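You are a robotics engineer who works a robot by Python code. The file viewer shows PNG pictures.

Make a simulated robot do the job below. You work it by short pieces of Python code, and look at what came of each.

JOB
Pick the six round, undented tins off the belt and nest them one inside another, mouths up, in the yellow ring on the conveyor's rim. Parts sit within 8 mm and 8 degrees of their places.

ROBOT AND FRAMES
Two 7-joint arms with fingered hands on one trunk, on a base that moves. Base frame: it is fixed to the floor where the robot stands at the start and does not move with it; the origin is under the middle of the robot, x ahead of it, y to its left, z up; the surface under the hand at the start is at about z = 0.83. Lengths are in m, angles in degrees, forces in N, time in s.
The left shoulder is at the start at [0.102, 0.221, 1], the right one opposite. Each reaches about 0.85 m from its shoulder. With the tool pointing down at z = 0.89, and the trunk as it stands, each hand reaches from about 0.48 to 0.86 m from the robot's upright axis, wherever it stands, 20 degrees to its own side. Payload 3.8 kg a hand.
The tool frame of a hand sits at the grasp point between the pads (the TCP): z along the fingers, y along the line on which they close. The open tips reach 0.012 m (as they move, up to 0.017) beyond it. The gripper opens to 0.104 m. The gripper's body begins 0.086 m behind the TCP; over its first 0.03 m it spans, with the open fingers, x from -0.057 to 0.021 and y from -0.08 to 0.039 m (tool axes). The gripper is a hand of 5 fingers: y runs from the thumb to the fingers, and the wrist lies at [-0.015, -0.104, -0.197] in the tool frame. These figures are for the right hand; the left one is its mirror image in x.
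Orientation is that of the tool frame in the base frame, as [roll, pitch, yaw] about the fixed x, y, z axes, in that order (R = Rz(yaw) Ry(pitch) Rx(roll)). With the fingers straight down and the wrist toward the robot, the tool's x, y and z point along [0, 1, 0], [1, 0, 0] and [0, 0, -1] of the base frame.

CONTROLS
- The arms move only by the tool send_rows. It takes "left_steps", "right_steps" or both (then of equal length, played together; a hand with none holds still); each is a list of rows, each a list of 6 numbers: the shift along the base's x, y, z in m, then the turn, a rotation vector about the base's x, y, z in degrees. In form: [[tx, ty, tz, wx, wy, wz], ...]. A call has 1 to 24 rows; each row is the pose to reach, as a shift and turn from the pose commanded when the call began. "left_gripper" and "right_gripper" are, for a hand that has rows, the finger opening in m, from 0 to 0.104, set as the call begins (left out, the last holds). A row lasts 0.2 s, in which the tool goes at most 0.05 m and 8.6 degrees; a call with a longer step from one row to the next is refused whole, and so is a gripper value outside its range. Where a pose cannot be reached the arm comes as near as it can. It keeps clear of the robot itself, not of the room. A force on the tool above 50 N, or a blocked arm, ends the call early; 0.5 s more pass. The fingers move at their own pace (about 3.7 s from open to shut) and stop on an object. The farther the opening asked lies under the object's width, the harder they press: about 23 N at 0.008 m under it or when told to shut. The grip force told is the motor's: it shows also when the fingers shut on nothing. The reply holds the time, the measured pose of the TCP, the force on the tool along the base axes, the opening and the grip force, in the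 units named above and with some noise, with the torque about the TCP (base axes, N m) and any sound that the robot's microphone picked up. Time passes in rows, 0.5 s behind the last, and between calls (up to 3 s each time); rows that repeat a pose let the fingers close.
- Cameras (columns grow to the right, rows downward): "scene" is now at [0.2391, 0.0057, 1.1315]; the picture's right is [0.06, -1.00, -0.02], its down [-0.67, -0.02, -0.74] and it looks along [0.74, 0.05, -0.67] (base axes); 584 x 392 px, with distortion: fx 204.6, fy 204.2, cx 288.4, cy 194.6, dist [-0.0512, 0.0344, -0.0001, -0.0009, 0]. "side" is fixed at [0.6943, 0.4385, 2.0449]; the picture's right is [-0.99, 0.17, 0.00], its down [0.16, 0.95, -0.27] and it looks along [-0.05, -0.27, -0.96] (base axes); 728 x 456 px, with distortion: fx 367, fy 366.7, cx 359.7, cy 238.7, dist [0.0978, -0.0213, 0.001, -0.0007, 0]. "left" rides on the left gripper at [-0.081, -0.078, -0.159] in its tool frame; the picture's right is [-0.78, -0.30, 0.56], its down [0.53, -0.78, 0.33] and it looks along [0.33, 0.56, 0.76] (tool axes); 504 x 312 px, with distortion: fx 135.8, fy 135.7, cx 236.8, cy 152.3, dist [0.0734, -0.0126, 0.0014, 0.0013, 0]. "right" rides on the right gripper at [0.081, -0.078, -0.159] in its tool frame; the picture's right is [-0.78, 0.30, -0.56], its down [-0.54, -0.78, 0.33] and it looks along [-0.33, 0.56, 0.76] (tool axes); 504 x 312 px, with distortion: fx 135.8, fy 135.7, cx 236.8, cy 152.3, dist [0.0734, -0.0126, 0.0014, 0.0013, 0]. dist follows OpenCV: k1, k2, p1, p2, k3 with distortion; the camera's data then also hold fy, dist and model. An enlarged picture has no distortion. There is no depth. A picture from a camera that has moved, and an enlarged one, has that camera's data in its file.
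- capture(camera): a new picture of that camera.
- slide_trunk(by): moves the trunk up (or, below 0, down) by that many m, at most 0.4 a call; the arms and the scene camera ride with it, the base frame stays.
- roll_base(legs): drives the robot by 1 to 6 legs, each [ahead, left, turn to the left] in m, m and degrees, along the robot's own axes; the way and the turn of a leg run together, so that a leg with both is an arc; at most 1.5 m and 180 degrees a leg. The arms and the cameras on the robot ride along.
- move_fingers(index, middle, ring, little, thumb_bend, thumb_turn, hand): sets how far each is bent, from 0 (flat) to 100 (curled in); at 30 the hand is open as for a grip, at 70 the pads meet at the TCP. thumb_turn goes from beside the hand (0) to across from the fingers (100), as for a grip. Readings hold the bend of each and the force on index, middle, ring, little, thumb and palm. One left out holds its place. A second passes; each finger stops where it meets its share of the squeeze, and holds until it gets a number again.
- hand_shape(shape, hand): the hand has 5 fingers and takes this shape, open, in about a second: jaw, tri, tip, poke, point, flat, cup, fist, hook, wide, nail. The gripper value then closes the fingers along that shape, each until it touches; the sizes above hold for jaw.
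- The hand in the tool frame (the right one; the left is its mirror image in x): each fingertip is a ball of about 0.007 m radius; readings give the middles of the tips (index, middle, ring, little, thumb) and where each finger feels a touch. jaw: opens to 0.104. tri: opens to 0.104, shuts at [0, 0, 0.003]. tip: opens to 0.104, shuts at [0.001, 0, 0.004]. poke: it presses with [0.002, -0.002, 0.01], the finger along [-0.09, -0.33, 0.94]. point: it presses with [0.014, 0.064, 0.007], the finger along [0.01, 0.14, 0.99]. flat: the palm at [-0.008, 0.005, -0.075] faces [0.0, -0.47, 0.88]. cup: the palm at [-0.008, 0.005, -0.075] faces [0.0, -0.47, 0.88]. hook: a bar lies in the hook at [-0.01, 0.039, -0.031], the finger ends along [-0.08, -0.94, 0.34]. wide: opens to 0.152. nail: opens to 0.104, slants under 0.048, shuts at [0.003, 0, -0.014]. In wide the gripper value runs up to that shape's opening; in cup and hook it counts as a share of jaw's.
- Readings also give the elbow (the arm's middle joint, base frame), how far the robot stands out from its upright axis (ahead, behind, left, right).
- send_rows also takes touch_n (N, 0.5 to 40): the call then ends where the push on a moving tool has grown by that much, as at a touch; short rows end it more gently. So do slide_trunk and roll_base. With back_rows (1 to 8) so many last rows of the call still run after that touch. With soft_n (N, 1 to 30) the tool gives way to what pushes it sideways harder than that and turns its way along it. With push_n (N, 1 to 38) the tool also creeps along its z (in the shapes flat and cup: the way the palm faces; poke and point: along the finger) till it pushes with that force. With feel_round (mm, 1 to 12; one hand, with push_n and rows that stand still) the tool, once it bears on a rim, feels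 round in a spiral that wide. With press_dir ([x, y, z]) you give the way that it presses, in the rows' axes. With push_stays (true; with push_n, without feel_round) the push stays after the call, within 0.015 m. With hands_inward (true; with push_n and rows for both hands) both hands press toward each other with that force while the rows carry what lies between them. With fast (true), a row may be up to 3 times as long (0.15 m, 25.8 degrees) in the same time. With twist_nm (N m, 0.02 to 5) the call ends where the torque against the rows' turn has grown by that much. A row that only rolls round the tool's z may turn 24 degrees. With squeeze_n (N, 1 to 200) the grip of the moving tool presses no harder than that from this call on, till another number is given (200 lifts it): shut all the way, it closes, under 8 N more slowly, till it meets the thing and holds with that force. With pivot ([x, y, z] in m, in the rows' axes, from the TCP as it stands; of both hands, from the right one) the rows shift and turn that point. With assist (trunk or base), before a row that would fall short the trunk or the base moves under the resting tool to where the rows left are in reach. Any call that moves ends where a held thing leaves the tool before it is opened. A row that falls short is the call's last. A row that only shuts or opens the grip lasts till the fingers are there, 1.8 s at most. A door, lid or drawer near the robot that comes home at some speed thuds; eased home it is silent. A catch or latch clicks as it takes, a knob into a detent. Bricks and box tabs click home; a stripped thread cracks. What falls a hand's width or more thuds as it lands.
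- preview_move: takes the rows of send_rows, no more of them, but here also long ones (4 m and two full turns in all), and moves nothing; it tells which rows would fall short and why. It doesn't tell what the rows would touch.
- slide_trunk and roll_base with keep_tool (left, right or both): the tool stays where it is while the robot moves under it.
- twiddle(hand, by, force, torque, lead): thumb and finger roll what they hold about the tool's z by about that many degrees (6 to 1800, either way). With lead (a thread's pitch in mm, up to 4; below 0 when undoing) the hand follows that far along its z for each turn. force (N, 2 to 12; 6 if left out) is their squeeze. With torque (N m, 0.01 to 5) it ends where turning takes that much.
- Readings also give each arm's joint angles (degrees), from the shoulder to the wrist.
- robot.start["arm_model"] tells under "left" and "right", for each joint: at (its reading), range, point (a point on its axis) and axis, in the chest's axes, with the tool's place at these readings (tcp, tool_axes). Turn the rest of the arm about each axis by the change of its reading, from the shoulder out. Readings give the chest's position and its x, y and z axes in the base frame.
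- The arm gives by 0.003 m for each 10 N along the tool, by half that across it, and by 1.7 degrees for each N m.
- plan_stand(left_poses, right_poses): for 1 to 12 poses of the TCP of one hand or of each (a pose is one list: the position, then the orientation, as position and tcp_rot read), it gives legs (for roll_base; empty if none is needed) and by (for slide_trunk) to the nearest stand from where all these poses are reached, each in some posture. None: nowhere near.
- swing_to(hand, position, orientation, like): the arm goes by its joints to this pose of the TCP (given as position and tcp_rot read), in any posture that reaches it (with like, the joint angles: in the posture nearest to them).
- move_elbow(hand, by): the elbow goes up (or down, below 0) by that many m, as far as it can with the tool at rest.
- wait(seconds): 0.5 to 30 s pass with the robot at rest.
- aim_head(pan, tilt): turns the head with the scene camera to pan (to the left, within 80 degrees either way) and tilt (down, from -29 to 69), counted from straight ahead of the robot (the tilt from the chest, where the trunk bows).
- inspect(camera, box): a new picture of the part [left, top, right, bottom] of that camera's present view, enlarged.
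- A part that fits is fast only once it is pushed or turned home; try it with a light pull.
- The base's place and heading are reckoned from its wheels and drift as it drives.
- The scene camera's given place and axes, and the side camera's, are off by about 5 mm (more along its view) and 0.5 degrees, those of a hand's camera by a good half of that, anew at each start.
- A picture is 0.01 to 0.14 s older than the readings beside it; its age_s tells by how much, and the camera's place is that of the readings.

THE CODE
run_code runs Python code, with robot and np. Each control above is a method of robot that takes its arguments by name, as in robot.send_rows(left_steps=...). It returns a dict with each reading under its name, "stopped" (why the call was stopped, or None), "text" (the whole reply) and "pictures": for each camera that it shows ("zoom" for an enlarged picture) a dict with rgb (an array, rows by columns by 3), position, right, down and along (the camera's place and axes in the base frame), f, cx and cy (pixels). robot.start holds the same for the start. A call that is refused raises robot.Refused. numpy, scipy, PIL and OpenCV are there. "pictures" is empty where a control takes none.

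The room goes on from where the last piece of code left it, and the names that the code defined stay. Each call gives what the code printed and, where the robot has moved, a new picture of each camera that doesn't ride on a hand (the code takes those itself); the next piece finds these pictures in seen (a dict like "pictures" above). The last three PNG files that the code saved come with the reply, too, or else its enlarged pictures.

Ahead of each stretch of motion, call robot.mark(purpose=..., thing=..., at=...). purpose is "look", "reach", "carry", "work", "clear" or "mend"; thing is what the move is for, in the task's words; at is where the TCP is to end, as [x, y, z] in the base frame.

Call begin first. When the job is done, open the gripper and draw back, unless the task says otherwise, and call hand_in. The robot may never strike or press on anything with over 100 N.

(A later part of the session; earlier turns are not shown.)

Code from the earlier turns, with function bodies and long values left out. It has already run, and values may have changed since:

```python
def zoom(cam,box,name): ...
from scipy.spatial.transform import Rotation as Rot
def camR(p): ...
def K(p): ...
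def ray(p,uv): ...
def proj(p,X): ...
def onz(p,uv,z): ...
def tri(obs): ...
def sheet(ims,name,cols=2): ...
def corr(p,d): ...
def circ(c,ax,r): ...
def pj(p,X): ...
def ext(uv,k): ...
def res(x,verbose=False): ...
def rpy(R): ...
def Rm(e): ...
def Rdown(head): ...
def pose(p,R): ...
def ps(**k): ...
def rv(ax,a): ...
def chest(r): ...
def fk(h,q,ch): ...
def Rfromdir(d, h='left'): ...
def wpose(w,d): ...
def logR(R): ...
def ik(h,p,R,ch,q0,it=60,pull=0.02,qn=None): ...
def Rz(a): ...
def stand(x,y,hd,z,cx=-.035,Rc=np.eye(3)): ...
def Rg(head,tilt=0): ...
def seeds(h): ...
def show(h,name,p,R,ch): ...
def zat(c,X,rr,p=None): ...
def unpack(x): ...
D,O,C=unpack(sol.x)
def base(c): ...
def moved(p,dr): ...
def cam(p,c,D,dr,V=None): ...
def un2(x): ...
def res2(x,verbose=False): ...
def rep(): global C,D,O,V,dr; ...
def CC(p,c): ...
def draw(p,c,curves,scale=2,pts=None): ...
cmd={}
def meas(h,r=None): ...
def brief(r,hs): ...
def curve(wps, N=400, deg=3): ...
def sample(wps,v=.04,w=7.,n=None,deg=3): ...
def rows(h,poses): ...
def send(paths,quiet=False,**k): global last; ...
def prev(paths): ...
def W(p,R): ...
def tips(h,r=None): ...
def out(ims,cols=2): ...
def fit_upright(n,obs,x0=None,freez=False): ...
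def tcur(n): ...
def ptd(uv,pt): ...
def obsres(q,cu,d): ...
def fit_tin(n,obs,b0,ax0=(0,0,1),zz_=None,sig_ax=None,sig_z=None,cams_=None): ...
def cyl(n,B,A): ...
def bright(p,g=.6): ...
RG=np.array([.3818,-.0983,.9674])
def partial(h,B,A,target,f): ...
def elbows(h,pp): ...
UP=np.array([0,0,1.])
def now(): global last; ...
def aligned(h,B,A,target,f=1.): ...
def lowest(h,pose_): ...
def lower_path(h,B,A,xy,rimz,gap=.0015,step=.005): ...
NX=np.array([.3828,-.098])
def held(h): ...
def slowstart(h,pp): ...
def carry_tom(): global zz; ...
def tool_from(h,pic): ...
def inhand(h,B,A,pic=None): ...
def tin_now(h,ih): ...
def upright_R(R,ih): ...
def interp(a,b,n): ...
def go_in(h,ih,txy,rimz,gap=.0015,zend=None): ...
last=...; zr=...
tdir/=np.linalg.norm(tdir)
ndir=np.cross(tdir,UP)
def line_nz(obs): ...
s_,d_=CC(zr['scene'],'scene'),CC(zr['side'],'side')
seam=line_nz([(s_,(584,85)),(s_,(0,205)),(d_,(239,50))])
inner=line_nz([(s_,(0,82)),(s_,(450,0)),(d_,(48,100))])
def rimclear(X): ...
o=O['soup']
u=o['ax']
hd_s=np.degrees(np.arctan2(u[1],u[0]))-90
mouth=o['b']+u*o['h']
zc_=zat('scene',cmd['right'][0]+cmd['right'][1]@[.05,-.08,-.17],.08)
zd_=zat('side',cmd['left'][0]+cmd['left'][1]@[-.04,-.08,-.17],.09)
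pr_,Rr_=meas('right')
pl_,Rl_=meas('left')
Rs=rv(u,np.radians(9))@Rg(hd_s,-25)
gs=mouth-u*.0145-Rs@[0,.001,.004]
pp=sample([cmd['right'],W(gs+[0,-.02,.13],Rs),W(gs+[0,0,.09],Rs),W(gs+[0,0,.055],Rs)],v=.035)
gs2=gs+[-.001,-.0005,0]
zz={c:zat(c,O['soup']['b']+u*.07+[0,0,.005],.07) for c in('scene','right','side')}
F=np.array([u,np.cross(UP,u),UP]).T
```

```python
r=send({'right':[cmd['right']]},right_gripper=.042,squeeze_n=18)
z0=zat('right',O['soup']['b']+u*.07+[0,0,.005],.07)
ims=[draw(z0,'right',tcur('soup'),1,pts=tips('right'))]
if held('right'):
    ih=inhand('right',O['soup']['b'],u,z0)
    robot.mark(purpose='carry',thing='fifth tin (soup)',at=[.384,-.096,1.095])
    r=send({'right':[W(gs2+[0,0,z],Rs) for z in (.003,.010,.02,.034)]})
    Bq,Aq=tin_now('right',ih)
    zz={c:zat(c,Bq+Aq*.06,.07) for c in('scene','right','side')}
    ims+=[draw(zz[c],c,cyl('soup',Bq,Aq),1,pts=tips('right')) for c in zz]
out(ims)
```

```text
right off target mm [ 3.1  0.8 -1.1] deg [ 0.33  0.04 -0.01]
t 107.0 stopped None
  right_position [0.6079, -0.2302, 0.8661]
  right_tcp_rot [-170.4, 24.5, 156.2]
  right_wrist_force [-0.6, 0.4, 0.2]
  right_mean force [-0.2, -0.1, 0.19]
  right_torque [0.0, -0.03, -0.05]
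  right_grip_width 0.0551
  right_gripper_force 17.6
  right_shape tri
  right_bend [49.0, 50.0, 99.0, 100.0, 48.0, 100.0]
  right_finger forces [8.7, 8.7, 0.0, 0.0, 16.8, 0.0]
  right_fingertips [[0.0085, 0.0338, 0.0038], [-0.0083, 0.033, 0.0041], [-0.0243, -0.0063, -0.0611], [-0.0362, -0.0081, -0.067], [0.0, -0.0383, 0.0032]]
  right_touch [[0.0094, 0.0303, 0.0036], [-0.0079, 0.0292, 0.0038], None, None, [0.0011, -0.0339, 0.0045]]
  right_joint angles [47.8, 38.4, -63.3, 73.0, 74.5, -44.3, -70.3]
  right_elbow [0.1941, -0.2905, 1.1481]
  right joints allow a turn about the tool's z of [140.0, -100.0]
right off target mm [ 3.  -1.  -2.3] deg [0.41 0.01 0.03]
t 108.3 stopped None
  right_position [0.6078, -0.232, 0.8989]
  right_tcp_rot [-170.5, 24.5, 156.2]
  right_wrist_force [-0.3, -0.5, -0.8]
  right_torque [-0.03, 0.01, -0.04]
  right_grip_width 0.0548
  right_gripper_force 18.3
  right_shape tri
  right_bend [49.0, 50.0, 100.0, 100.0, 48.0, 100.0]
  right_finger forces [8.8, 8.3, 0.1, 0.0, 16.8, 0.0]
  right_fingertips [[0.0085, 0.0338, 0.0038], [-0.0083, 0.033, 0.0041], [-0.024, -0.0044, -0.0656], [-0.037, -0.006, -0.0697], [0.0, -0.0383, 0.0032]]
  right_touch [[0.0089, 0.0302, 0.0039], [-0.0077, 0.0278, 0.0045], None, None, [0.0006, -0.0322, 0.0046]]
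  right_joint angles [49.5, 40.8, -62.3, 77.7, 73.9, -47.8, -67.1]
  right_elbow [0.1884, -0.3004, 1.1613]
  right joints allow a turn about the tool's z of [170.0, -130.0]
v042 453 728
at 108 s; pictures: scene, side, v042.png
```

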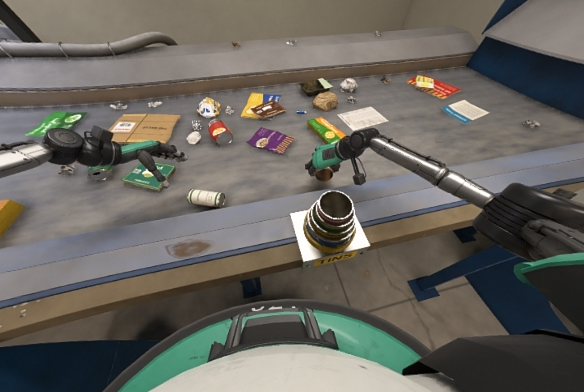

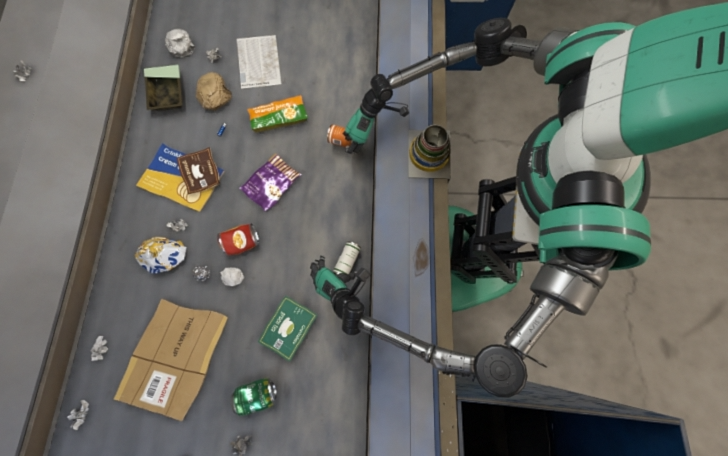

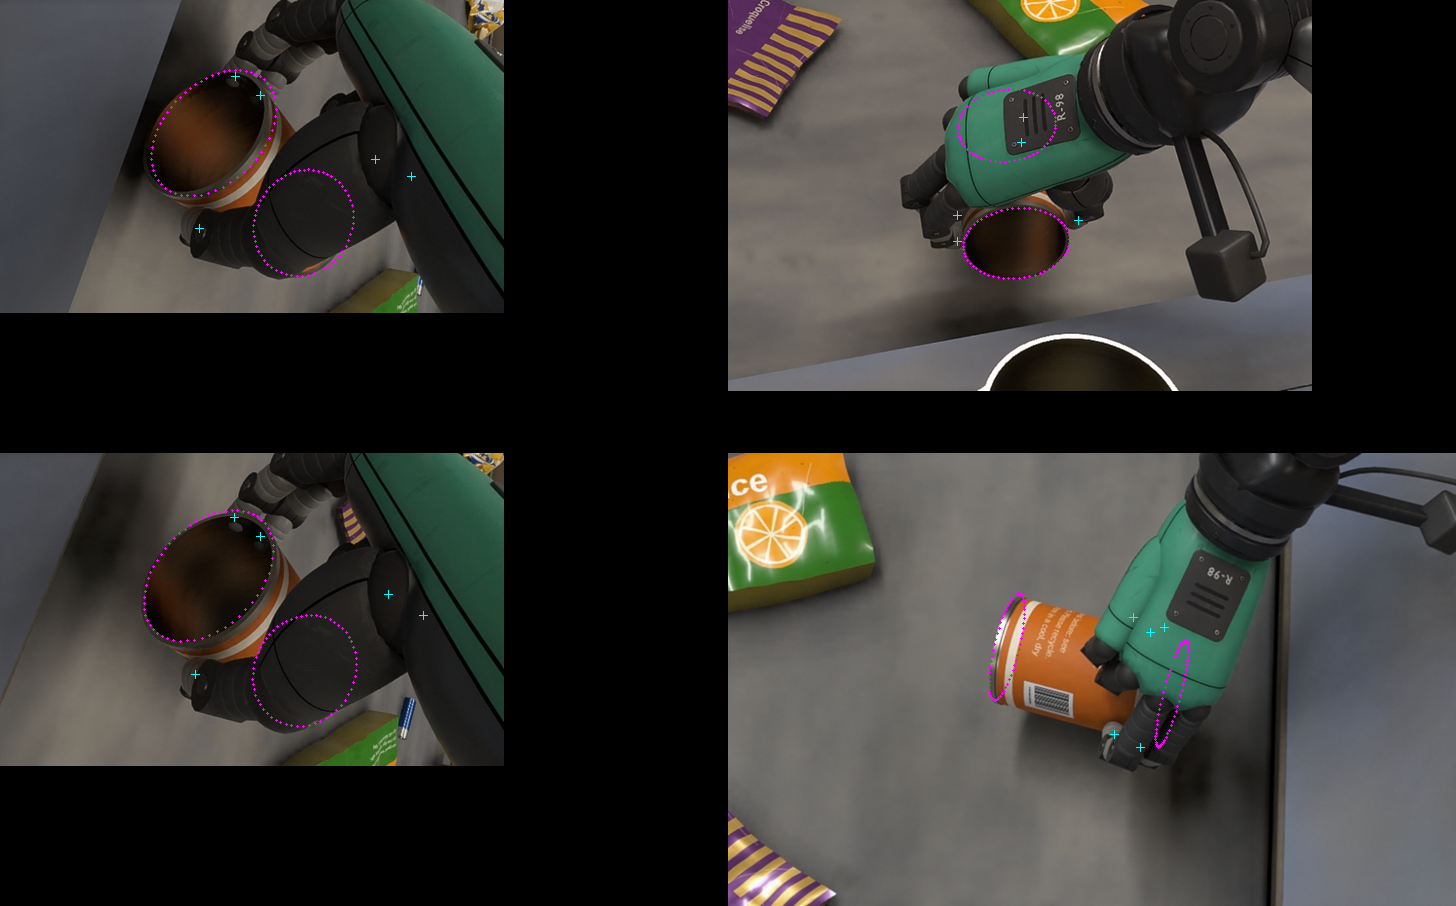

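```python
def nestclear(X,top=1.078):
    d=np.linalg.norm(X[:2]-NX);best=1
    for r_,z_ in((.064,.99),(.056,1.019),(.05,1.038),(.042,1.058),(.037,top)):
        best=min(best,np.hypot(max(d-r_,0),max(X[2]-z_,0)))
    return best
def check(h,pp,ih,n,top=1.078):
    s=1 if h=='right' else -1;q=np.array(last[h+'_joint angles']);ch=chest(last);o=O[n];L=[]
    for p,R in pp:
        q,e,pts=ik(h,p,R,ch,q,it=30,pull=0)
        B_,A_=p+R@ih[0],R@ih[1];tp=np.r_[circ(B_,A_,o['r'])[::15],circ(B_+A_*o['h'],A_,o['r'])[::15]]
        cl=lambda X:min(rimclear(X),nestclear(X,top))
        arm=min(cl(pts[3]+(pts[5]-pts[3])*f) for f in np.linspace(0,1,6))-.055
        L.append(np.r_[p,min(cl(X) for X in tp),cl(p+R@[s*.085,-.085,-.168])-.022,arm,cl(p+R@[-s*.015,-.02,-.1])-.045,e,q])
    np.set_printoptions(precision=3);print(np.array(L).round(3));np.set_printoptions(precision=4)
for hd in(0,12):
    Rf=upright_R(Rg(hd,65),ih);hov=np.r_[.3838,-.0964,1.077+.016]-Rf@ih[0]
    p,R=cmd['right'];w=logR(Rf@R.T);Ri=lambda f:Rot.from_rotvec(w*f).as_matrix()@R
    wp=[cmd['right'],W(p+[.005,0,.09],Ri(.1)),W([.58,-.21,1.15],Ri(.6)),W([.47,-.14,1.235],Ri(.95)),W(hov+[0,0,.04],Rf),W(hov,Rf)]
    pp=sample(wp,v=.033,w=6.5);print(hd,len(pp),np.degrees(np.linalg.norm(w)));prev({'right':pp[::2]+[pp[-1],W(hov-[0,0,.09],Rf)]});check('right',pp,ih,'soup')
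```

```text
0 21 109.9345071803214
every row is in reach
right fingertips at the last pose, as now bent (base frame): [[0.421, -0.092, 1.096], [0.42, -0.099, 1.08], [0.381, -0.169, 1.093], [0.38, -0.178, 1.085], [0.349, -0.097, 1.088]]
[[  0.605  -0.231   0.914   0.047   0.064   0.103   0.073   0.     50.365  41.811 -61.646  79.528  74.491 -49.599 -64.934]
 [  0.606  -0.23    0.941   0.053   0.076   0.116   0.099   0.     52.215  42.508 -60.045  80.427  77.403 -53.298 -62.2  ]
 [  0.605  -0.229   0.973   0.063   0.092   0.134   0.13    0.     54.419  43.109 -57.891  80.792  81.498 -57.845 -58.201]
 [  0.602  -0.227   1.      0.081   0.111   0.15    0.156   0.     56.193  43.49  -55.916  80.582  85.37  -61.646 -54.026]
 [  0.599  -0.224   1.025   0.101   0.132   0.165   0.174   0.     57.571  43.82  -54.123  80.171  88.956 -64.762 -49.704]
 [  0.595  -0.221   1.046   0.12    0.154   0.178   0.182   0.     58.595  44.211 -52.463  79.796  92.322 -67.294 -45.187]
 [  0.59   -0.218   1.067   0.137   0.175   0.189   0.188   0.     59.276  44.742 -50.898  79.637  95.525 -69.283 -40.443]
 [  0.584  -0.214   1.085   0.137   0.195   0.197   0.194   0.     59.609  45.48  -49.394  79.84   98.613 -70.739 -35.449]
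 [  0.578  -0.21    1.104   0.14    0.213   0.205   0.199   0.     59.575  46.485 -47.923  80.538 101.628 -71.649 -30.184]
 [  0.571  -0.205   1.121   0.144   0.231   0.21    0.202   0.     59.148  47.823 -46.456  81.859 104.611 -71.98  -24.631]
 [  0.562  -0.199   1.138   0.142   0.246   0.214   0.204   0.     58.288  49.576 -44.96   83.942 107.603 -71.672 -18.778]
 [  0.552  -0.192   1.155   0.14    0.26    0.218   0.203   0.     56.934  51.828 -43.404  86.886 110.647 -70.642 -12.663]
 [  0.539  -0.184   1.171   0.139   0.272   0.223   0.201   0.     55.002  54.683 -41.745  90.763 113.807 -68.783  -6.379]
 [  0.524  -0.175   1.186   0.123   0.282   0.229   0.196   0.     52.361  58.307 -39.917  95.659 117.192 -65.949  -0.083]
 [  0.506  -0.164   1.2     0.098   0.289   0.241   0.188   0.     48.753  63.009 -37.789 101.711 121.054 -61.907   5.929]
 [  0.482  -0.15    1.212   0.071   0.293   0.244   0.177   0.     43.59   69.474 -35.071 109.199 126.094 -56.183  10.93 ]
 [  0.454  -0.134   1.22    0.055   0.293   0.237   0.163   0.     36.577  78.07  -31.707 117.36  133.515 -48.884  12.39 ]
 [  0.425  -0.119   1.22    0.054   0.289   0.227   0.149   0.     28.546  89.452 -29.069 125.138 146.62  -40.446   6.097]
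 [  0.397  -0.106   1.21    0.044   0.277   0.213   0.13    0.     27.171 100.368 -34.692 131.766 164.    -33.994  -8.675]
 [  0.386  -0.1     1.19    0.025   0.259   0.198   0.109   0.001  36.668 100.536 -48.25  133.935 164.    -32.376 -12.126]
 [  0.385  -0.1     1.18    0.015   0.25    0.191   0.1     0.     37.231  99.906 -50.756 133.798 164.    -31.8   -13.895]]
12 21 104.2637650956196
every row is in reach
right fingertips at the last pose, as now bent (base frame): [[0.419, -0.085, 1.096], [0.42, -0.092, 1.08], [0.397, -0.168, 1.093], [0.398, -0.178, 1.085], [0.35, -0.104, 1.088]]
[[  0.605  -0.231   0.914   0.046   0.064   0.103   0.072   0.     50.426  41.725 -61.721  79.41   74.474 -49.71  -65.115]
 [  0.606  -0.23    0.939   0.053   0.077   0.115   0.098   0.     52.441  42.215 -60.298  80.029  77.34  -53.704 -62.825]
 [  0.605  -0.229   0.971   0.062   0.093   0.133   0.129   0.     54.984  42.478 -58.371  79.923  81.438 -58.854 -59.466]
 [  0.602  -0.227   0.999   0.08    0.114   0.15    0.157   0.     57.23   42.457 -56.552  79.087  85.468 -63.515 -55.823]
 [  0.599  -0.224   1.024   0.1     0.137   0.165   0.176   0.     59.083  42.332 -54.925  77.93   89.18  -67.494 -52.044]
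 [  0.595  -0.221   1.046   0.12    0.161   0.178   0.184   0.     60.588  42.231 -53.438  76.724  92.652 -70.902 -48.071]
 [  0.59   -0.218   1.067   0.137   0.183   0.187   0.192   0.     61.753  42.246 -52.045  75.676  95.952 -73.786 -43.864]
 [  0.584  -0.214   1.086   0.138   0.205   0.195   0.199   0.     62.565  42.456 -50.707  74.966  99.139 -76.161 -39.381]
 [  0.578  -0.209   1.104   0.14    0.224   0.202   0.204   0.     62.995  42.933 -49.389  74.767 102.272 -78.009 -34.586]
 [  0.57   -0.204   1.122   0.145   0.242   0.209   0.208   0.     63.003  43.755 -48.056  75.255 105.403 -79.291 -29.44 ]
 [  0.561  -0.199   1.139   0.142   0.259   0.213   0.21    0.     62.531  45.013 -46.67   76.619 108.591 -79.936 -23.911]
 [  0.551  -0.192   1.156   0.14    0.273   0.215   0.21    0.     61.504  46.79  -45.198  78.996 111.886 -79.843 -18.03 ]
 [  0.538  -0.184   1.172   0.139   0.285   0.217   0.208   0.     59.834  49.177 -43.605  82.485 115.34  -78.892 -11.886]
 [  0.522  -0.174   1.188   0.121   0.294   0.222   0.203   0.     57.391  52.313 -41.835  87.189 119.027 -76.936  -5.634]
 [  0.503  -0.162   1.202   0.094   0.3     0.228   0.194   0.     53.941  56.451 -39.781  93.267 123.097 -73.764   0.462]
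 [  0.478  -0.148   1.214   0.068   0.301   0.238   0.182   0.     49.081  62.001 -37.259 100.854 127.837 -69.116   5.746]
 [  0.451  -0.133   1.22    0.054   0.299   0.242   0.167   0.     43.094  68.618 -34.425 108.769 133.146 -63.582   8.522]
 [  0.423  -0.118   1.22    0.054   0.292   0.232   0.151   0.     35.731  76.471 -31.349 116.39  139.862 -57.354   7.5  ]
 [  0.397  -0.105   1.209   0.044   0.278   0.214   0.13    0.     27.262  85.384 -29.247 122.862 148.949 -50.725   0.724]
 [  0.386  -0.1     1.19    0.025   0.259   0.198   0.109   0.     23.326  88.924 -30.5   124.972 153.401 -47.489  -5.633]
 [  0.385  -0.099   1.18    0.015   0.25    0.191   0.1     0.     22.378  88.764 -31.359 124.87  153.461 -46.879  -7.332]]
at 108 s; pictures: scene, side
```

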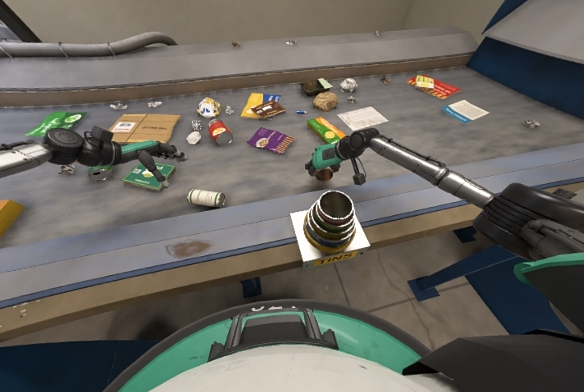

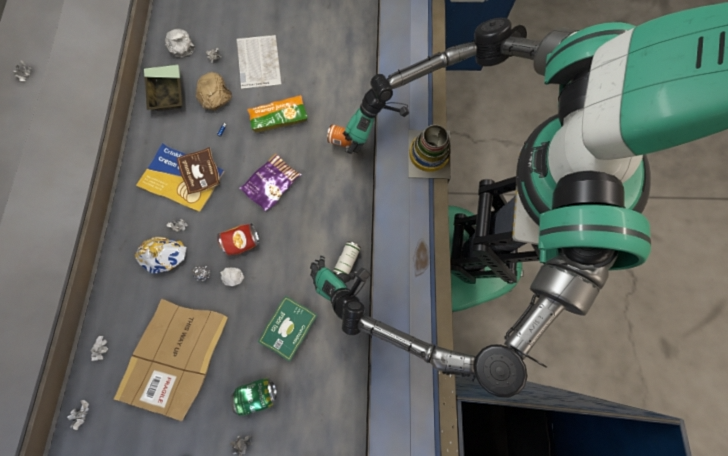

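```python
B,A=fit_tin('soup',{('side',0):dict(l=264,t=144,b=251),('scene',1):dict(l=234,r=340,b=277),('right',1):dict(l=141,t=57)},Bq,Aq,sig_ax=3)
ih2=inhand('right',B,A,zz['right']);print(ih,ih2);ih=ih2
Rf=upright_R(Rg(20,62),ih);hov=np.r_[.3828,-.0964,1.077+.018]-Rf@ih[0]
p,R=cmd['right'];w=logR(Rf@R.T);Ri=lambda f:Rot.from_rotvec(w*f).as_matrix()@R
wp=[cmd['right'],W(p+[.005,0,.09],Ri(.1)),W([.58,-.21,1.15],Ri(.6)),W([.47,-.14,1.225],Ri(.95)),W(hov+[0,0,.035],Rf),W(hov,Rf)]
pp=sample(wp,v=.033,w=6.5);print(len(pp));prev({'right':pp})
r=send({'right':pp})
zz={c:zat(c,RG+[0,0,.165],.09) for c in('scene','right','side')}
out([draw(bright(zz[c]),c,[],1) for c in zz])
```

```text
soup bottom [ 0.6843 -0.2726  0.894 ] top [ 0.5938 -0.2258  0.8936] axis [-0.8884  0.4591 -0.0035] res [-2.4  0.1 -0.4  0.6  0.5  4.2  0.4 -0.8  0.   0.2] sd [1.4 1.8 3.2] [2.4 1.8]
(array([-0.0774, -0.0008,  0.0393]), array([ 0.9077,  0.0003, -0.4196])) (array([-0.0748,  0.0008,  0.0419]), array([ 0.9097, -0.0071, -0.4152]))
20
every row is in reach
right fingertips at the last pose, as now bent (base frame): [[0.417, -0.085, 1.186], [0.418, -0.091, 1.171], [0.406, -0.17, 1.184], [0.408, -0.179, 1.175], [0.351, -0.113, 1.179]]
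right off target mm [ 2.7  0.8 -1. ] deg [ 0.14  0.01 -0.29]
t 112.8 stopped None
  right_position [0.3877, -0.1023, 1.1794]
  right_tcp_rot [-179.1, -65.6, 108.9]
  right_wrist_force [-0.2, -0.5, -0.6]
  right_torque [0.01, 0.02, -0.01]
  right_grip_width 0.0547
  right_gripper_force 17.7
  right_shape tri
  right_bend [49.0, 50.0, 100.0, 100.0, 48.0, 100.0]
  right_finger forces [8.7, 8.5, 0.0, 0.1, 16.7, 0.0]
  right_fingertips [[0.0085, 0.0338, 0.0038], [-0.0083, 0.033, 0.0041], [-0.024, -0.0044, -0.0656], [-0.037, -0.006, -0.0697], [0.0, -0.0383, 0.0032]]
  right_touch [[0.009, 0.0301, 0.0035], [-0.008, 0.0279, 0.0044], None, None, [0.0007, -0.0333, 0.003]]
  right_joint angles [29.4, 79.2, -34.3, 118.4, 146.3, -58.7, -2.8]
  right_elbow [0.0275, -0.3625, 1.2529]
  right joints allow a turn about the tool's z of [170.0, -110.0]
v043 453 728
at 113 s; pictures: scene, side, v043.png
```

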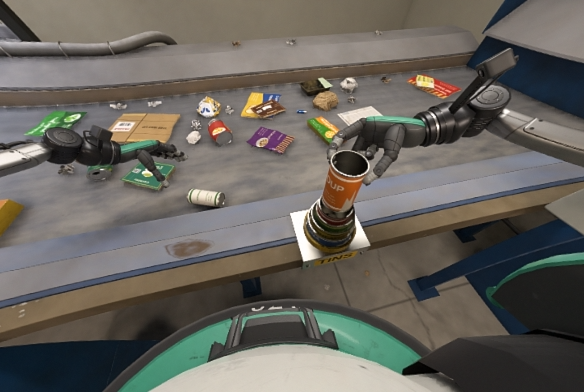

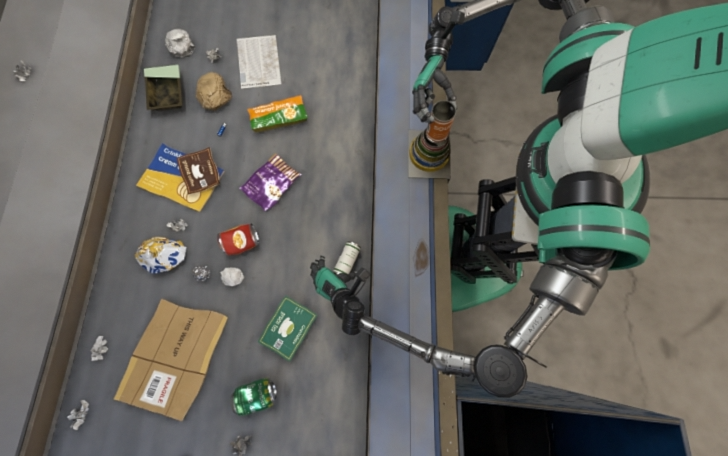

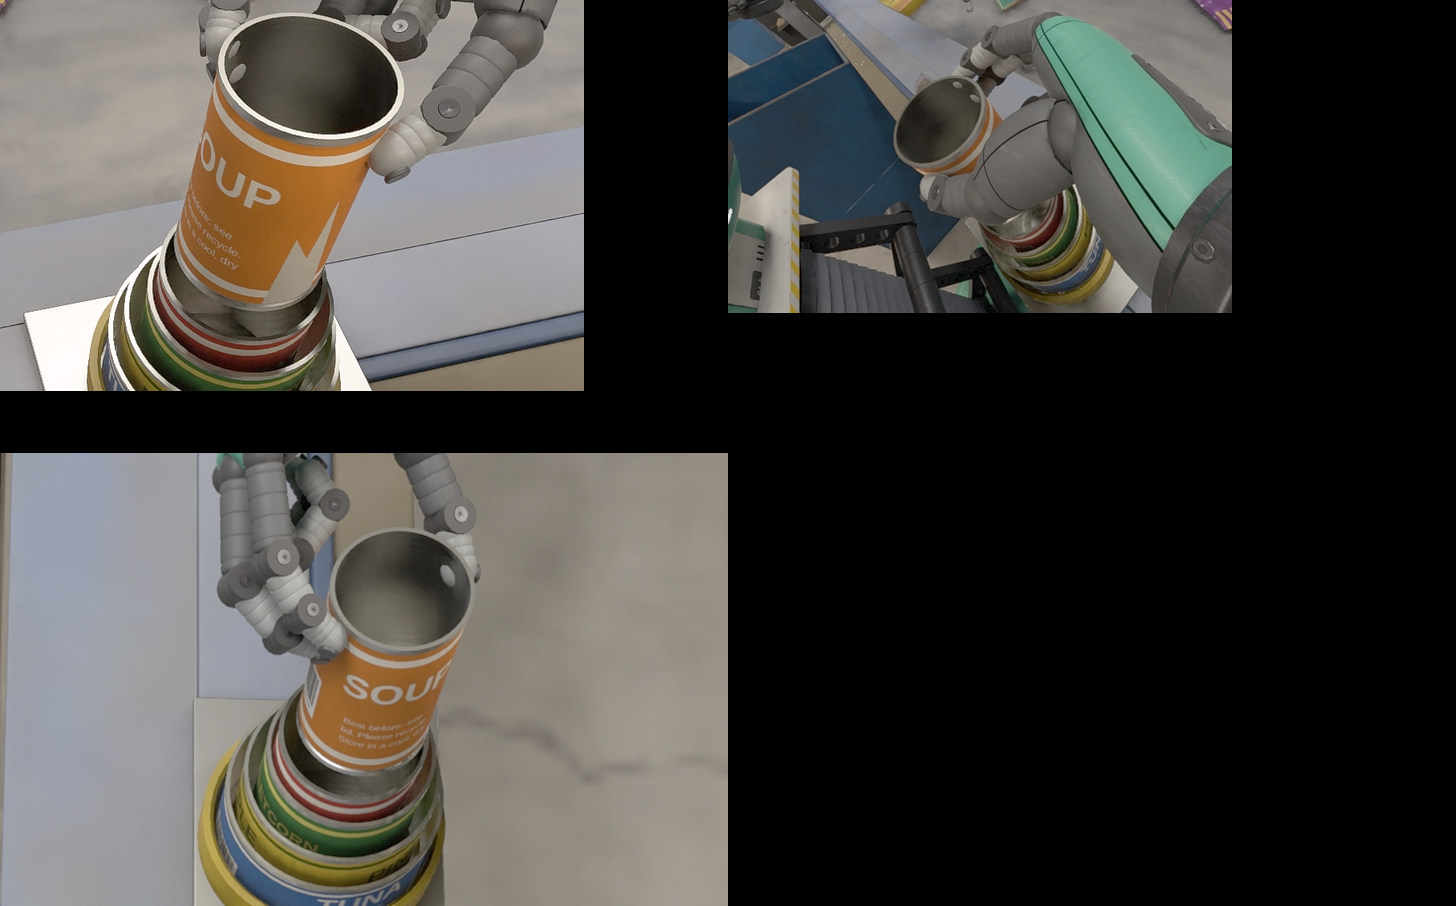

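```python
print(tool_from('right',zz['right'])[0],meas('right')[0],cmd['right'][0],tin_now('right',ih))
B,A=fit_tin('soup',{('scene',1):dict(l=217,r=405,t=12,b=139),('scene',0):dict(l=175,b=312),('side',1):dict(l=329,r=475,t=75,b=198),('side',0):dict(l=298,b=324),('right',1):dict(l=165,t=75)},RG+[0,0,.125])
Bn,An=fit_tin('tom',{('scene',1):dict(l=158,r=328,b=341),('side',1):dict(l=278,b=349),('right',1):dict(r=329,b=239)},RG+[0,0,.012],sig_ax=.05,sig_z=.002)
zq={c:zat(c,[.384,-.097,1.085],.05) for c in('scene','side')}
out([draw(bright(zz[c]),c,cyl('soup',B,A)+cyl('tom',Bn,An)[:1],1.3) for c in('scene','side')]+[draw(bright(zq[c]),c,cyl('soup',B,A)+cyl('tom',Bn,An)[:1],1.3) for c in zq])
```

```text
[ 0.3877 -0.103   1.1791] [ 0.3877 -0.1023  1.1794] [ 0.385  -0.1031  1.1804] (array([ 0.3855, -0.0954,  1.094 ]), array([ 0.0002, -0.0024,  1.    ]))
soup bottom [ 0.3831 -0.094   1.0943] top [ 0.3851 -0.0966  1.1962] axis [ 0.0194 -0.0259  0.9995] res [ 3.4 -1.2  0.9 -1.3  0.4 -1.2  3.   0.3  1.   0.1  0.3  0.2  1.9 -0.7] sd [0.4 0.5 0.5] [0.4 0.3]
tom bottom [ 0.3843 -0.0971  0.9792] top [ 0.3843 -0.0971  1.0757] axis [-0. -0.  1.] res [ 3.7  0.4  0.3 -0.9  0.5 -1.8 -3.  -0.   0.  -0.1] sd [0.5 0.7 1.1] [0.1 0.1]
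v044 589 946
at 113 s; pictures: v044.png
```

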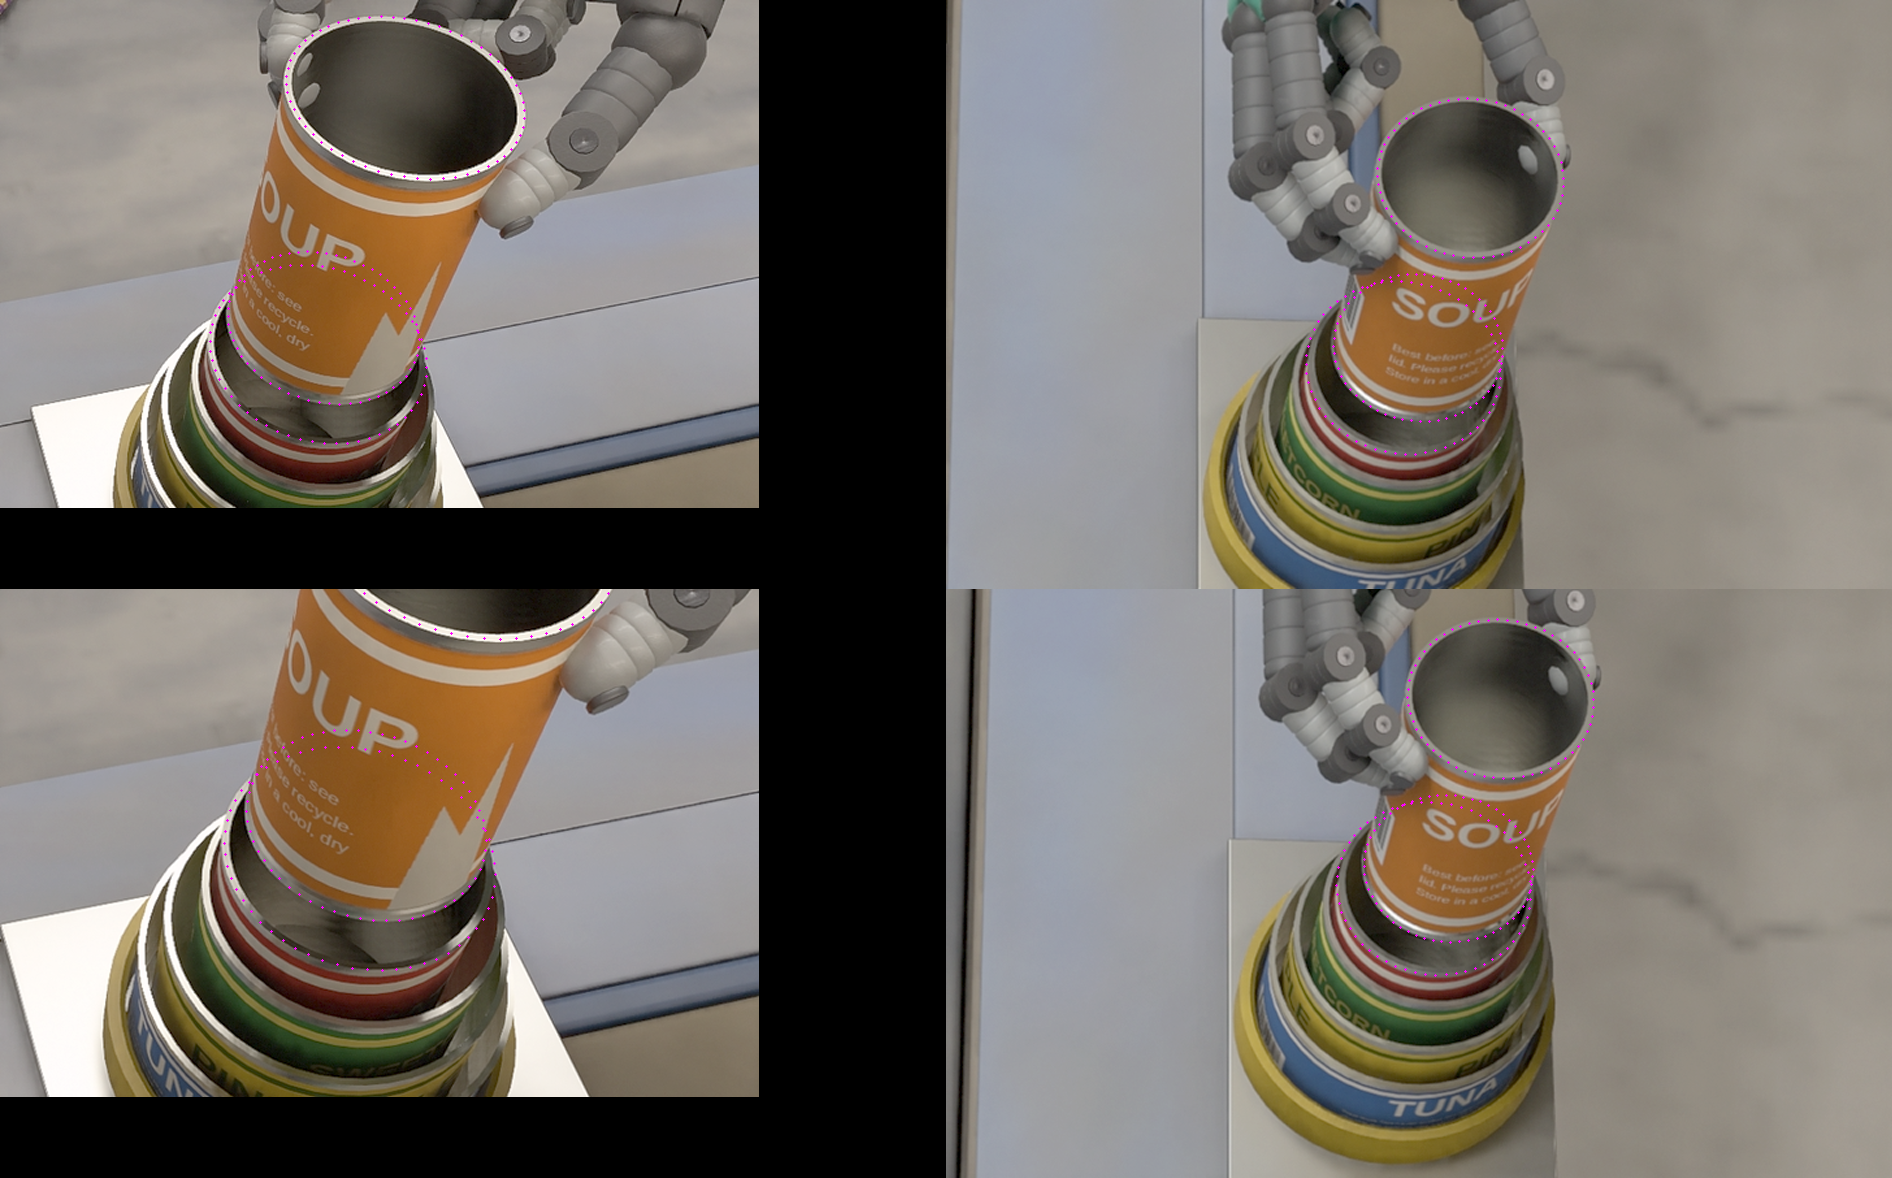

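```python
print('ring DIP',tri([(CC(zz['scene'],'scene'),(402,25)),(CC(zz['side'],'side'),(334,49))]),tips('right'))
ih=inhand('right',B,A,zz['right']);print(ih)
txy=np.array([.3838,-.0967]);rimz=1.0762
Ru=upright_R(meas('right')[1],ih)@meas('right')[1].T@cmd['right'][1];Rum=upright_R(meas('right')[1],ih)
st1=W(np.r_[txy,rimz+.004]-Rum@ih[0]-[.0027,.0003,-.001],Ru)
r=send({'right':interp(cmd['right'],st1,3)},touch_n=4,quiet=True)
Bq,Aq=tin_now('right',ih);print(Bq,Aq)
zq={c:zat(c,[.384,-.097,1.085],.05) for c in('scene','side')}
ims=[draw(bright(zq[c]),c,cyl('soup',Bq,Aq),1) for c in zq]
if np.linalg.norm(Bq[:2]-txy)<.0025 and not r['stopped']:
    r=send({'right':go_in('right',ih,txy,rimz)},touch_n=4);print(tin_now('right',ih))
zi={c:zat(c,RG+[0,0,.10],.085) for c in('scene','side')}
out(ims+[draw(bright(zi[c]),c,[],1) for c in zi])
```

```text
ring DIP (array([ 0.4007, -0.1535,  1.1837]), [np.float64(0.0003459301494585841), np.float64(0.00034593014945864895)]) [[ 0.4172 -0.0843  1.1854]
 [ 0.4186 -0.0909  1.1699]
 [ 0.4071 -0.1693  1.1847]
 [ 0.4086 -0.1785  1.1745]
 [ 0.3507 -0.1125  1.1783]]
(array([-0.0733, -0.0008,  0.0439]), array([ 0.8975,  0.003 , -0.441 ]))
right off target mm [ 1.6 -1.3 -1.1] deg [ 0.44 -0.03 -0.04]
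[ 0.3827 -0.0978  1.0802] [-0.0006 -0.0052  1.    ]
shift [0.0011 0.0011 0.    ] down 0.07101901821473372 bottom ends 1.0091504560240028
right off target mm [ 2.  -0.2 -1.8] deg [ 0.44 -0.03 -0.14]
t 117.5 stopped None
  right_position [0.3869, -0.1027, 1.0935]
  right_tcp_rot [179.3, -64.1, 110.5]
  right_wrist_force [-0.9, 0.1, 0.3]
  right_torque [-0.01, 0.01, -0.02]
  right_grip_width 0.0547
  right_gripper_force 17.8
  right_shape tri
  right_bend [49.0, 50.0, 100.0, 100.0, 48.0, 100.0]
  right_finger forces [8.7, 8.5, 0.0, 0.0, 16.8, 0.0]
  right_fingertips [[0.0085, 0.0338, 0.0038], [-0.0083, 0.033, 0.0041], [-0.024, -0.0044, -0.0656], [-0.037, -0.006, -0.0697], [0.0, -0.0383, 0.0032]]
  right_touch [[0.0085, 0.0298, 0.003], [-0.0083, 0.0286, 0.0035], None, None, [0.001, -0.0336, 0.0033]]
  right_joint angles [24.1, 75.2, -40.8, 113.9, 142.4, -55.6, -14.2]
  right_elbow [0.0303, -0.3558, 1.2281]
  right joints allow a turn about the tool's z of [190.0, -100.0]
(array([ 0.384 , -0.0958,  1.0084]), array([-0.0006, -0.0052,  1.    ]))
v045 453 728
at 118 s; pictures: scene, side, v045.png
```

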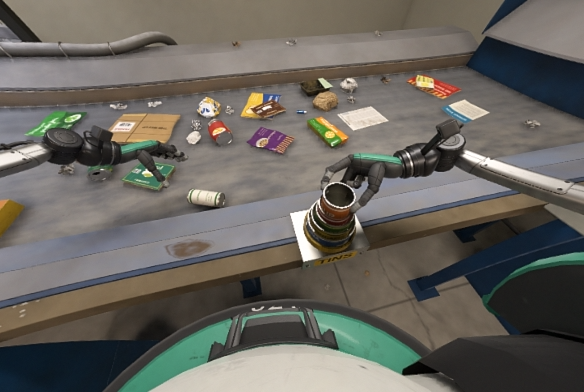

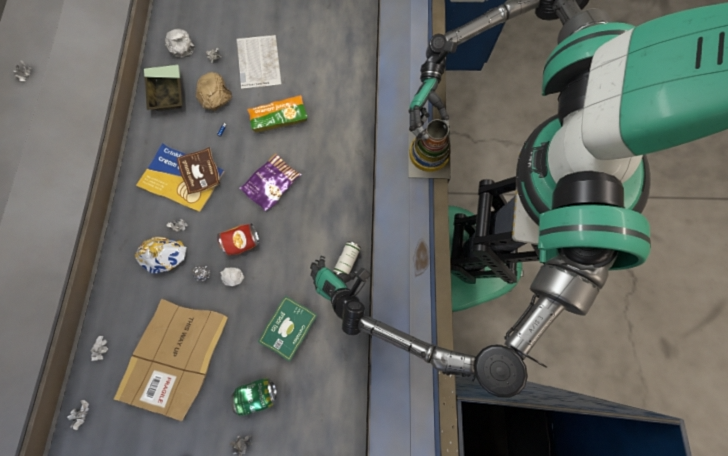

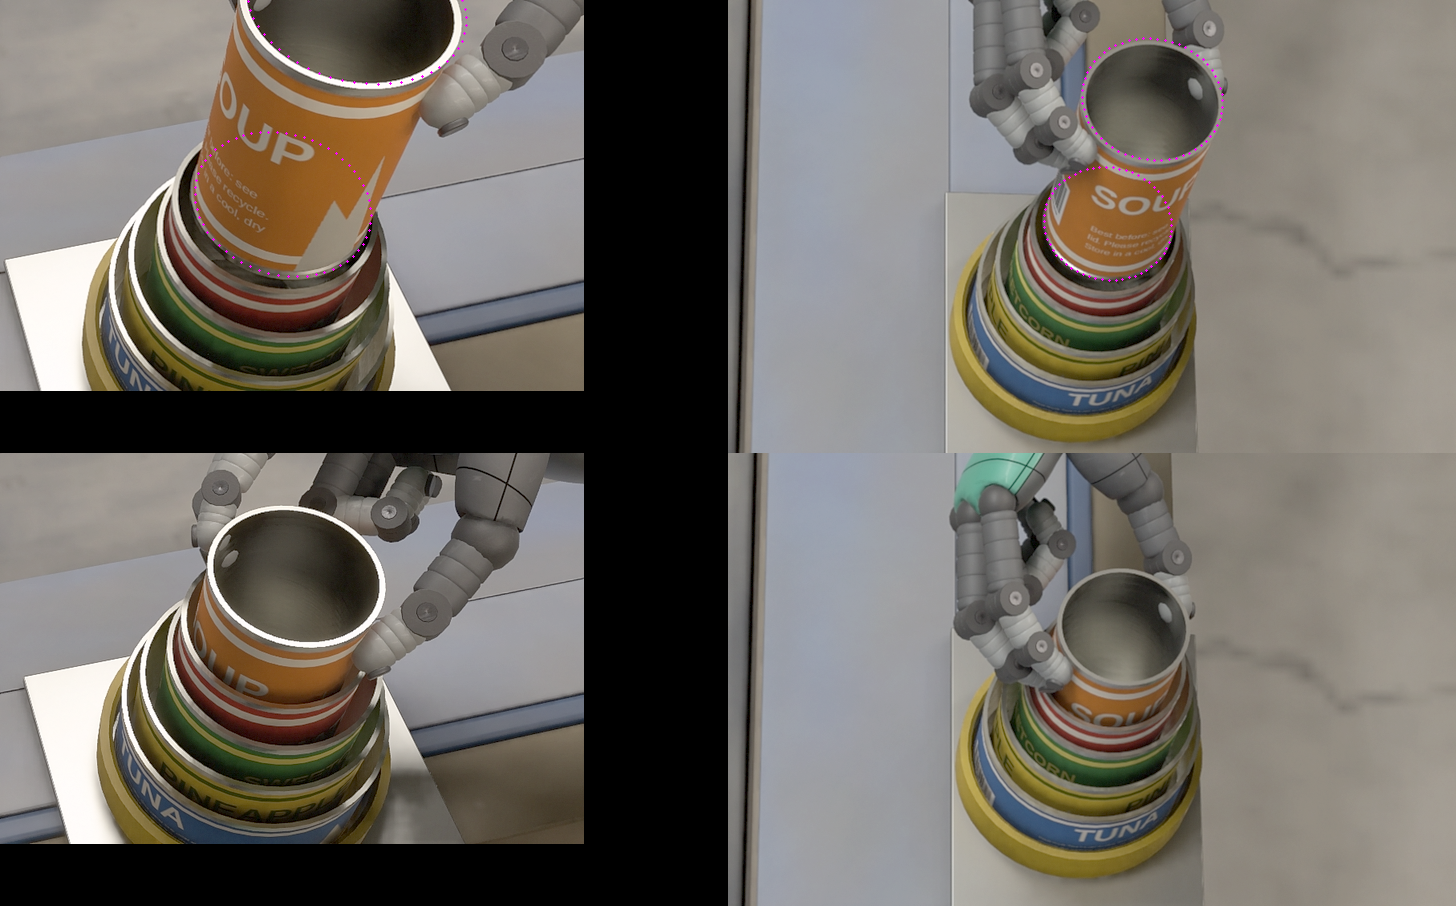

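```python
p,R=cmd['right'];rp=W([.44,-.31,1.16],R)
robot.mark(purpose='clear',thing='fifth tin (soup)',at=rp[0].tolist())
r=send({'right':[cmd['right']]},right_gripper=.082,quiet=True);print(r['right_finger forces'],r['right_fingertips'],r['right_wrist_force'])
if max(r['right_finger forces'])<.6:
    pp=sample([cmd['right'],W(p+[.005,-.015,.05],R),W([.42,-.22,1.16],R),rp],v=.04);prev({'right':pp})
    r=send({'right':pp})
zr={c:zat(c,RG+[0,0,.08],.075) for c in('scene','side')}
zz={c:zat(c,O['asp']['b']+O['asp']['ax']*.06,.07) for c in('scene','left')}
out([draw(bright(zr[c]),c,[],1) for c in zr]+[draw(zz[c],c,tcur('asp'),1) for c in zz])
```

```text
right off target mm [ 2.1 -0.1 -1.8] deg [ 0.46 -0.07 -0.13]
[0.1, 0.0, 0.1, 0.0, 0.0, 0.0] [[0.0096, 0.0483, 0.0043], [-0.0085, 0.0483, 0.0042], [-0.0246, -0.0072, -0.0565], [-0.0371, -0.0082, -0.0642], [0.0008, -0.0481, 0.0028]] [-0.2, 0.2, 0.1]
every row is in reach
right fingertips at the last pose, as now bent (base frame): [[0.485, -0.287, 1.166], [0.488, -0.294, 1.15], [0.456, -0.37, 1.162], [0.46, -0.382, 1.154], [0.395, -0.324, 1.158]]
right off target mm [ 2.   0.9 -3.3] deg [ 0.46 -0.07 -0.23]
t 121.1 stopped None
  right_position [0.442, -0.3091, 1.1567]
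  right_tcp_rot [179.2, -64.1, 110.5]
  right_wrist_force [-0.2, 0.5, 0.0]
  right_torque [0.02, -0.02, 0.0]
  right_grip_width 0.0831
  right_gripper_force 0.0
  right_shape tri
  right_bend [38.0, 38.0, 95.0, 96.0, 38.0, 98.0]
  right_finger forces [0.0, 0.0, 0.0, 0.0, 0.0, 0.0]
  right_fingertips [[0.0096, 0.0483, 0.0043], [-0.0085, 0.0483, 0.0042], [-0.0248, -0.0072, -0.0551], [-0.0367, -0.0082, -0.0616], [0.0008, -0.0481, 0.0028]]
  right_joint angles [50.8, 59.6, -39.1, 64.1, 136.4, -96.3, -14.3]
  right_elbow [0.122, -0.3501, 1.218]
  right joints allow a turn about the tool's z of [130.0, -40.0]
v046 453 728
at 121 s; pictures: scene, side, v046.png
```

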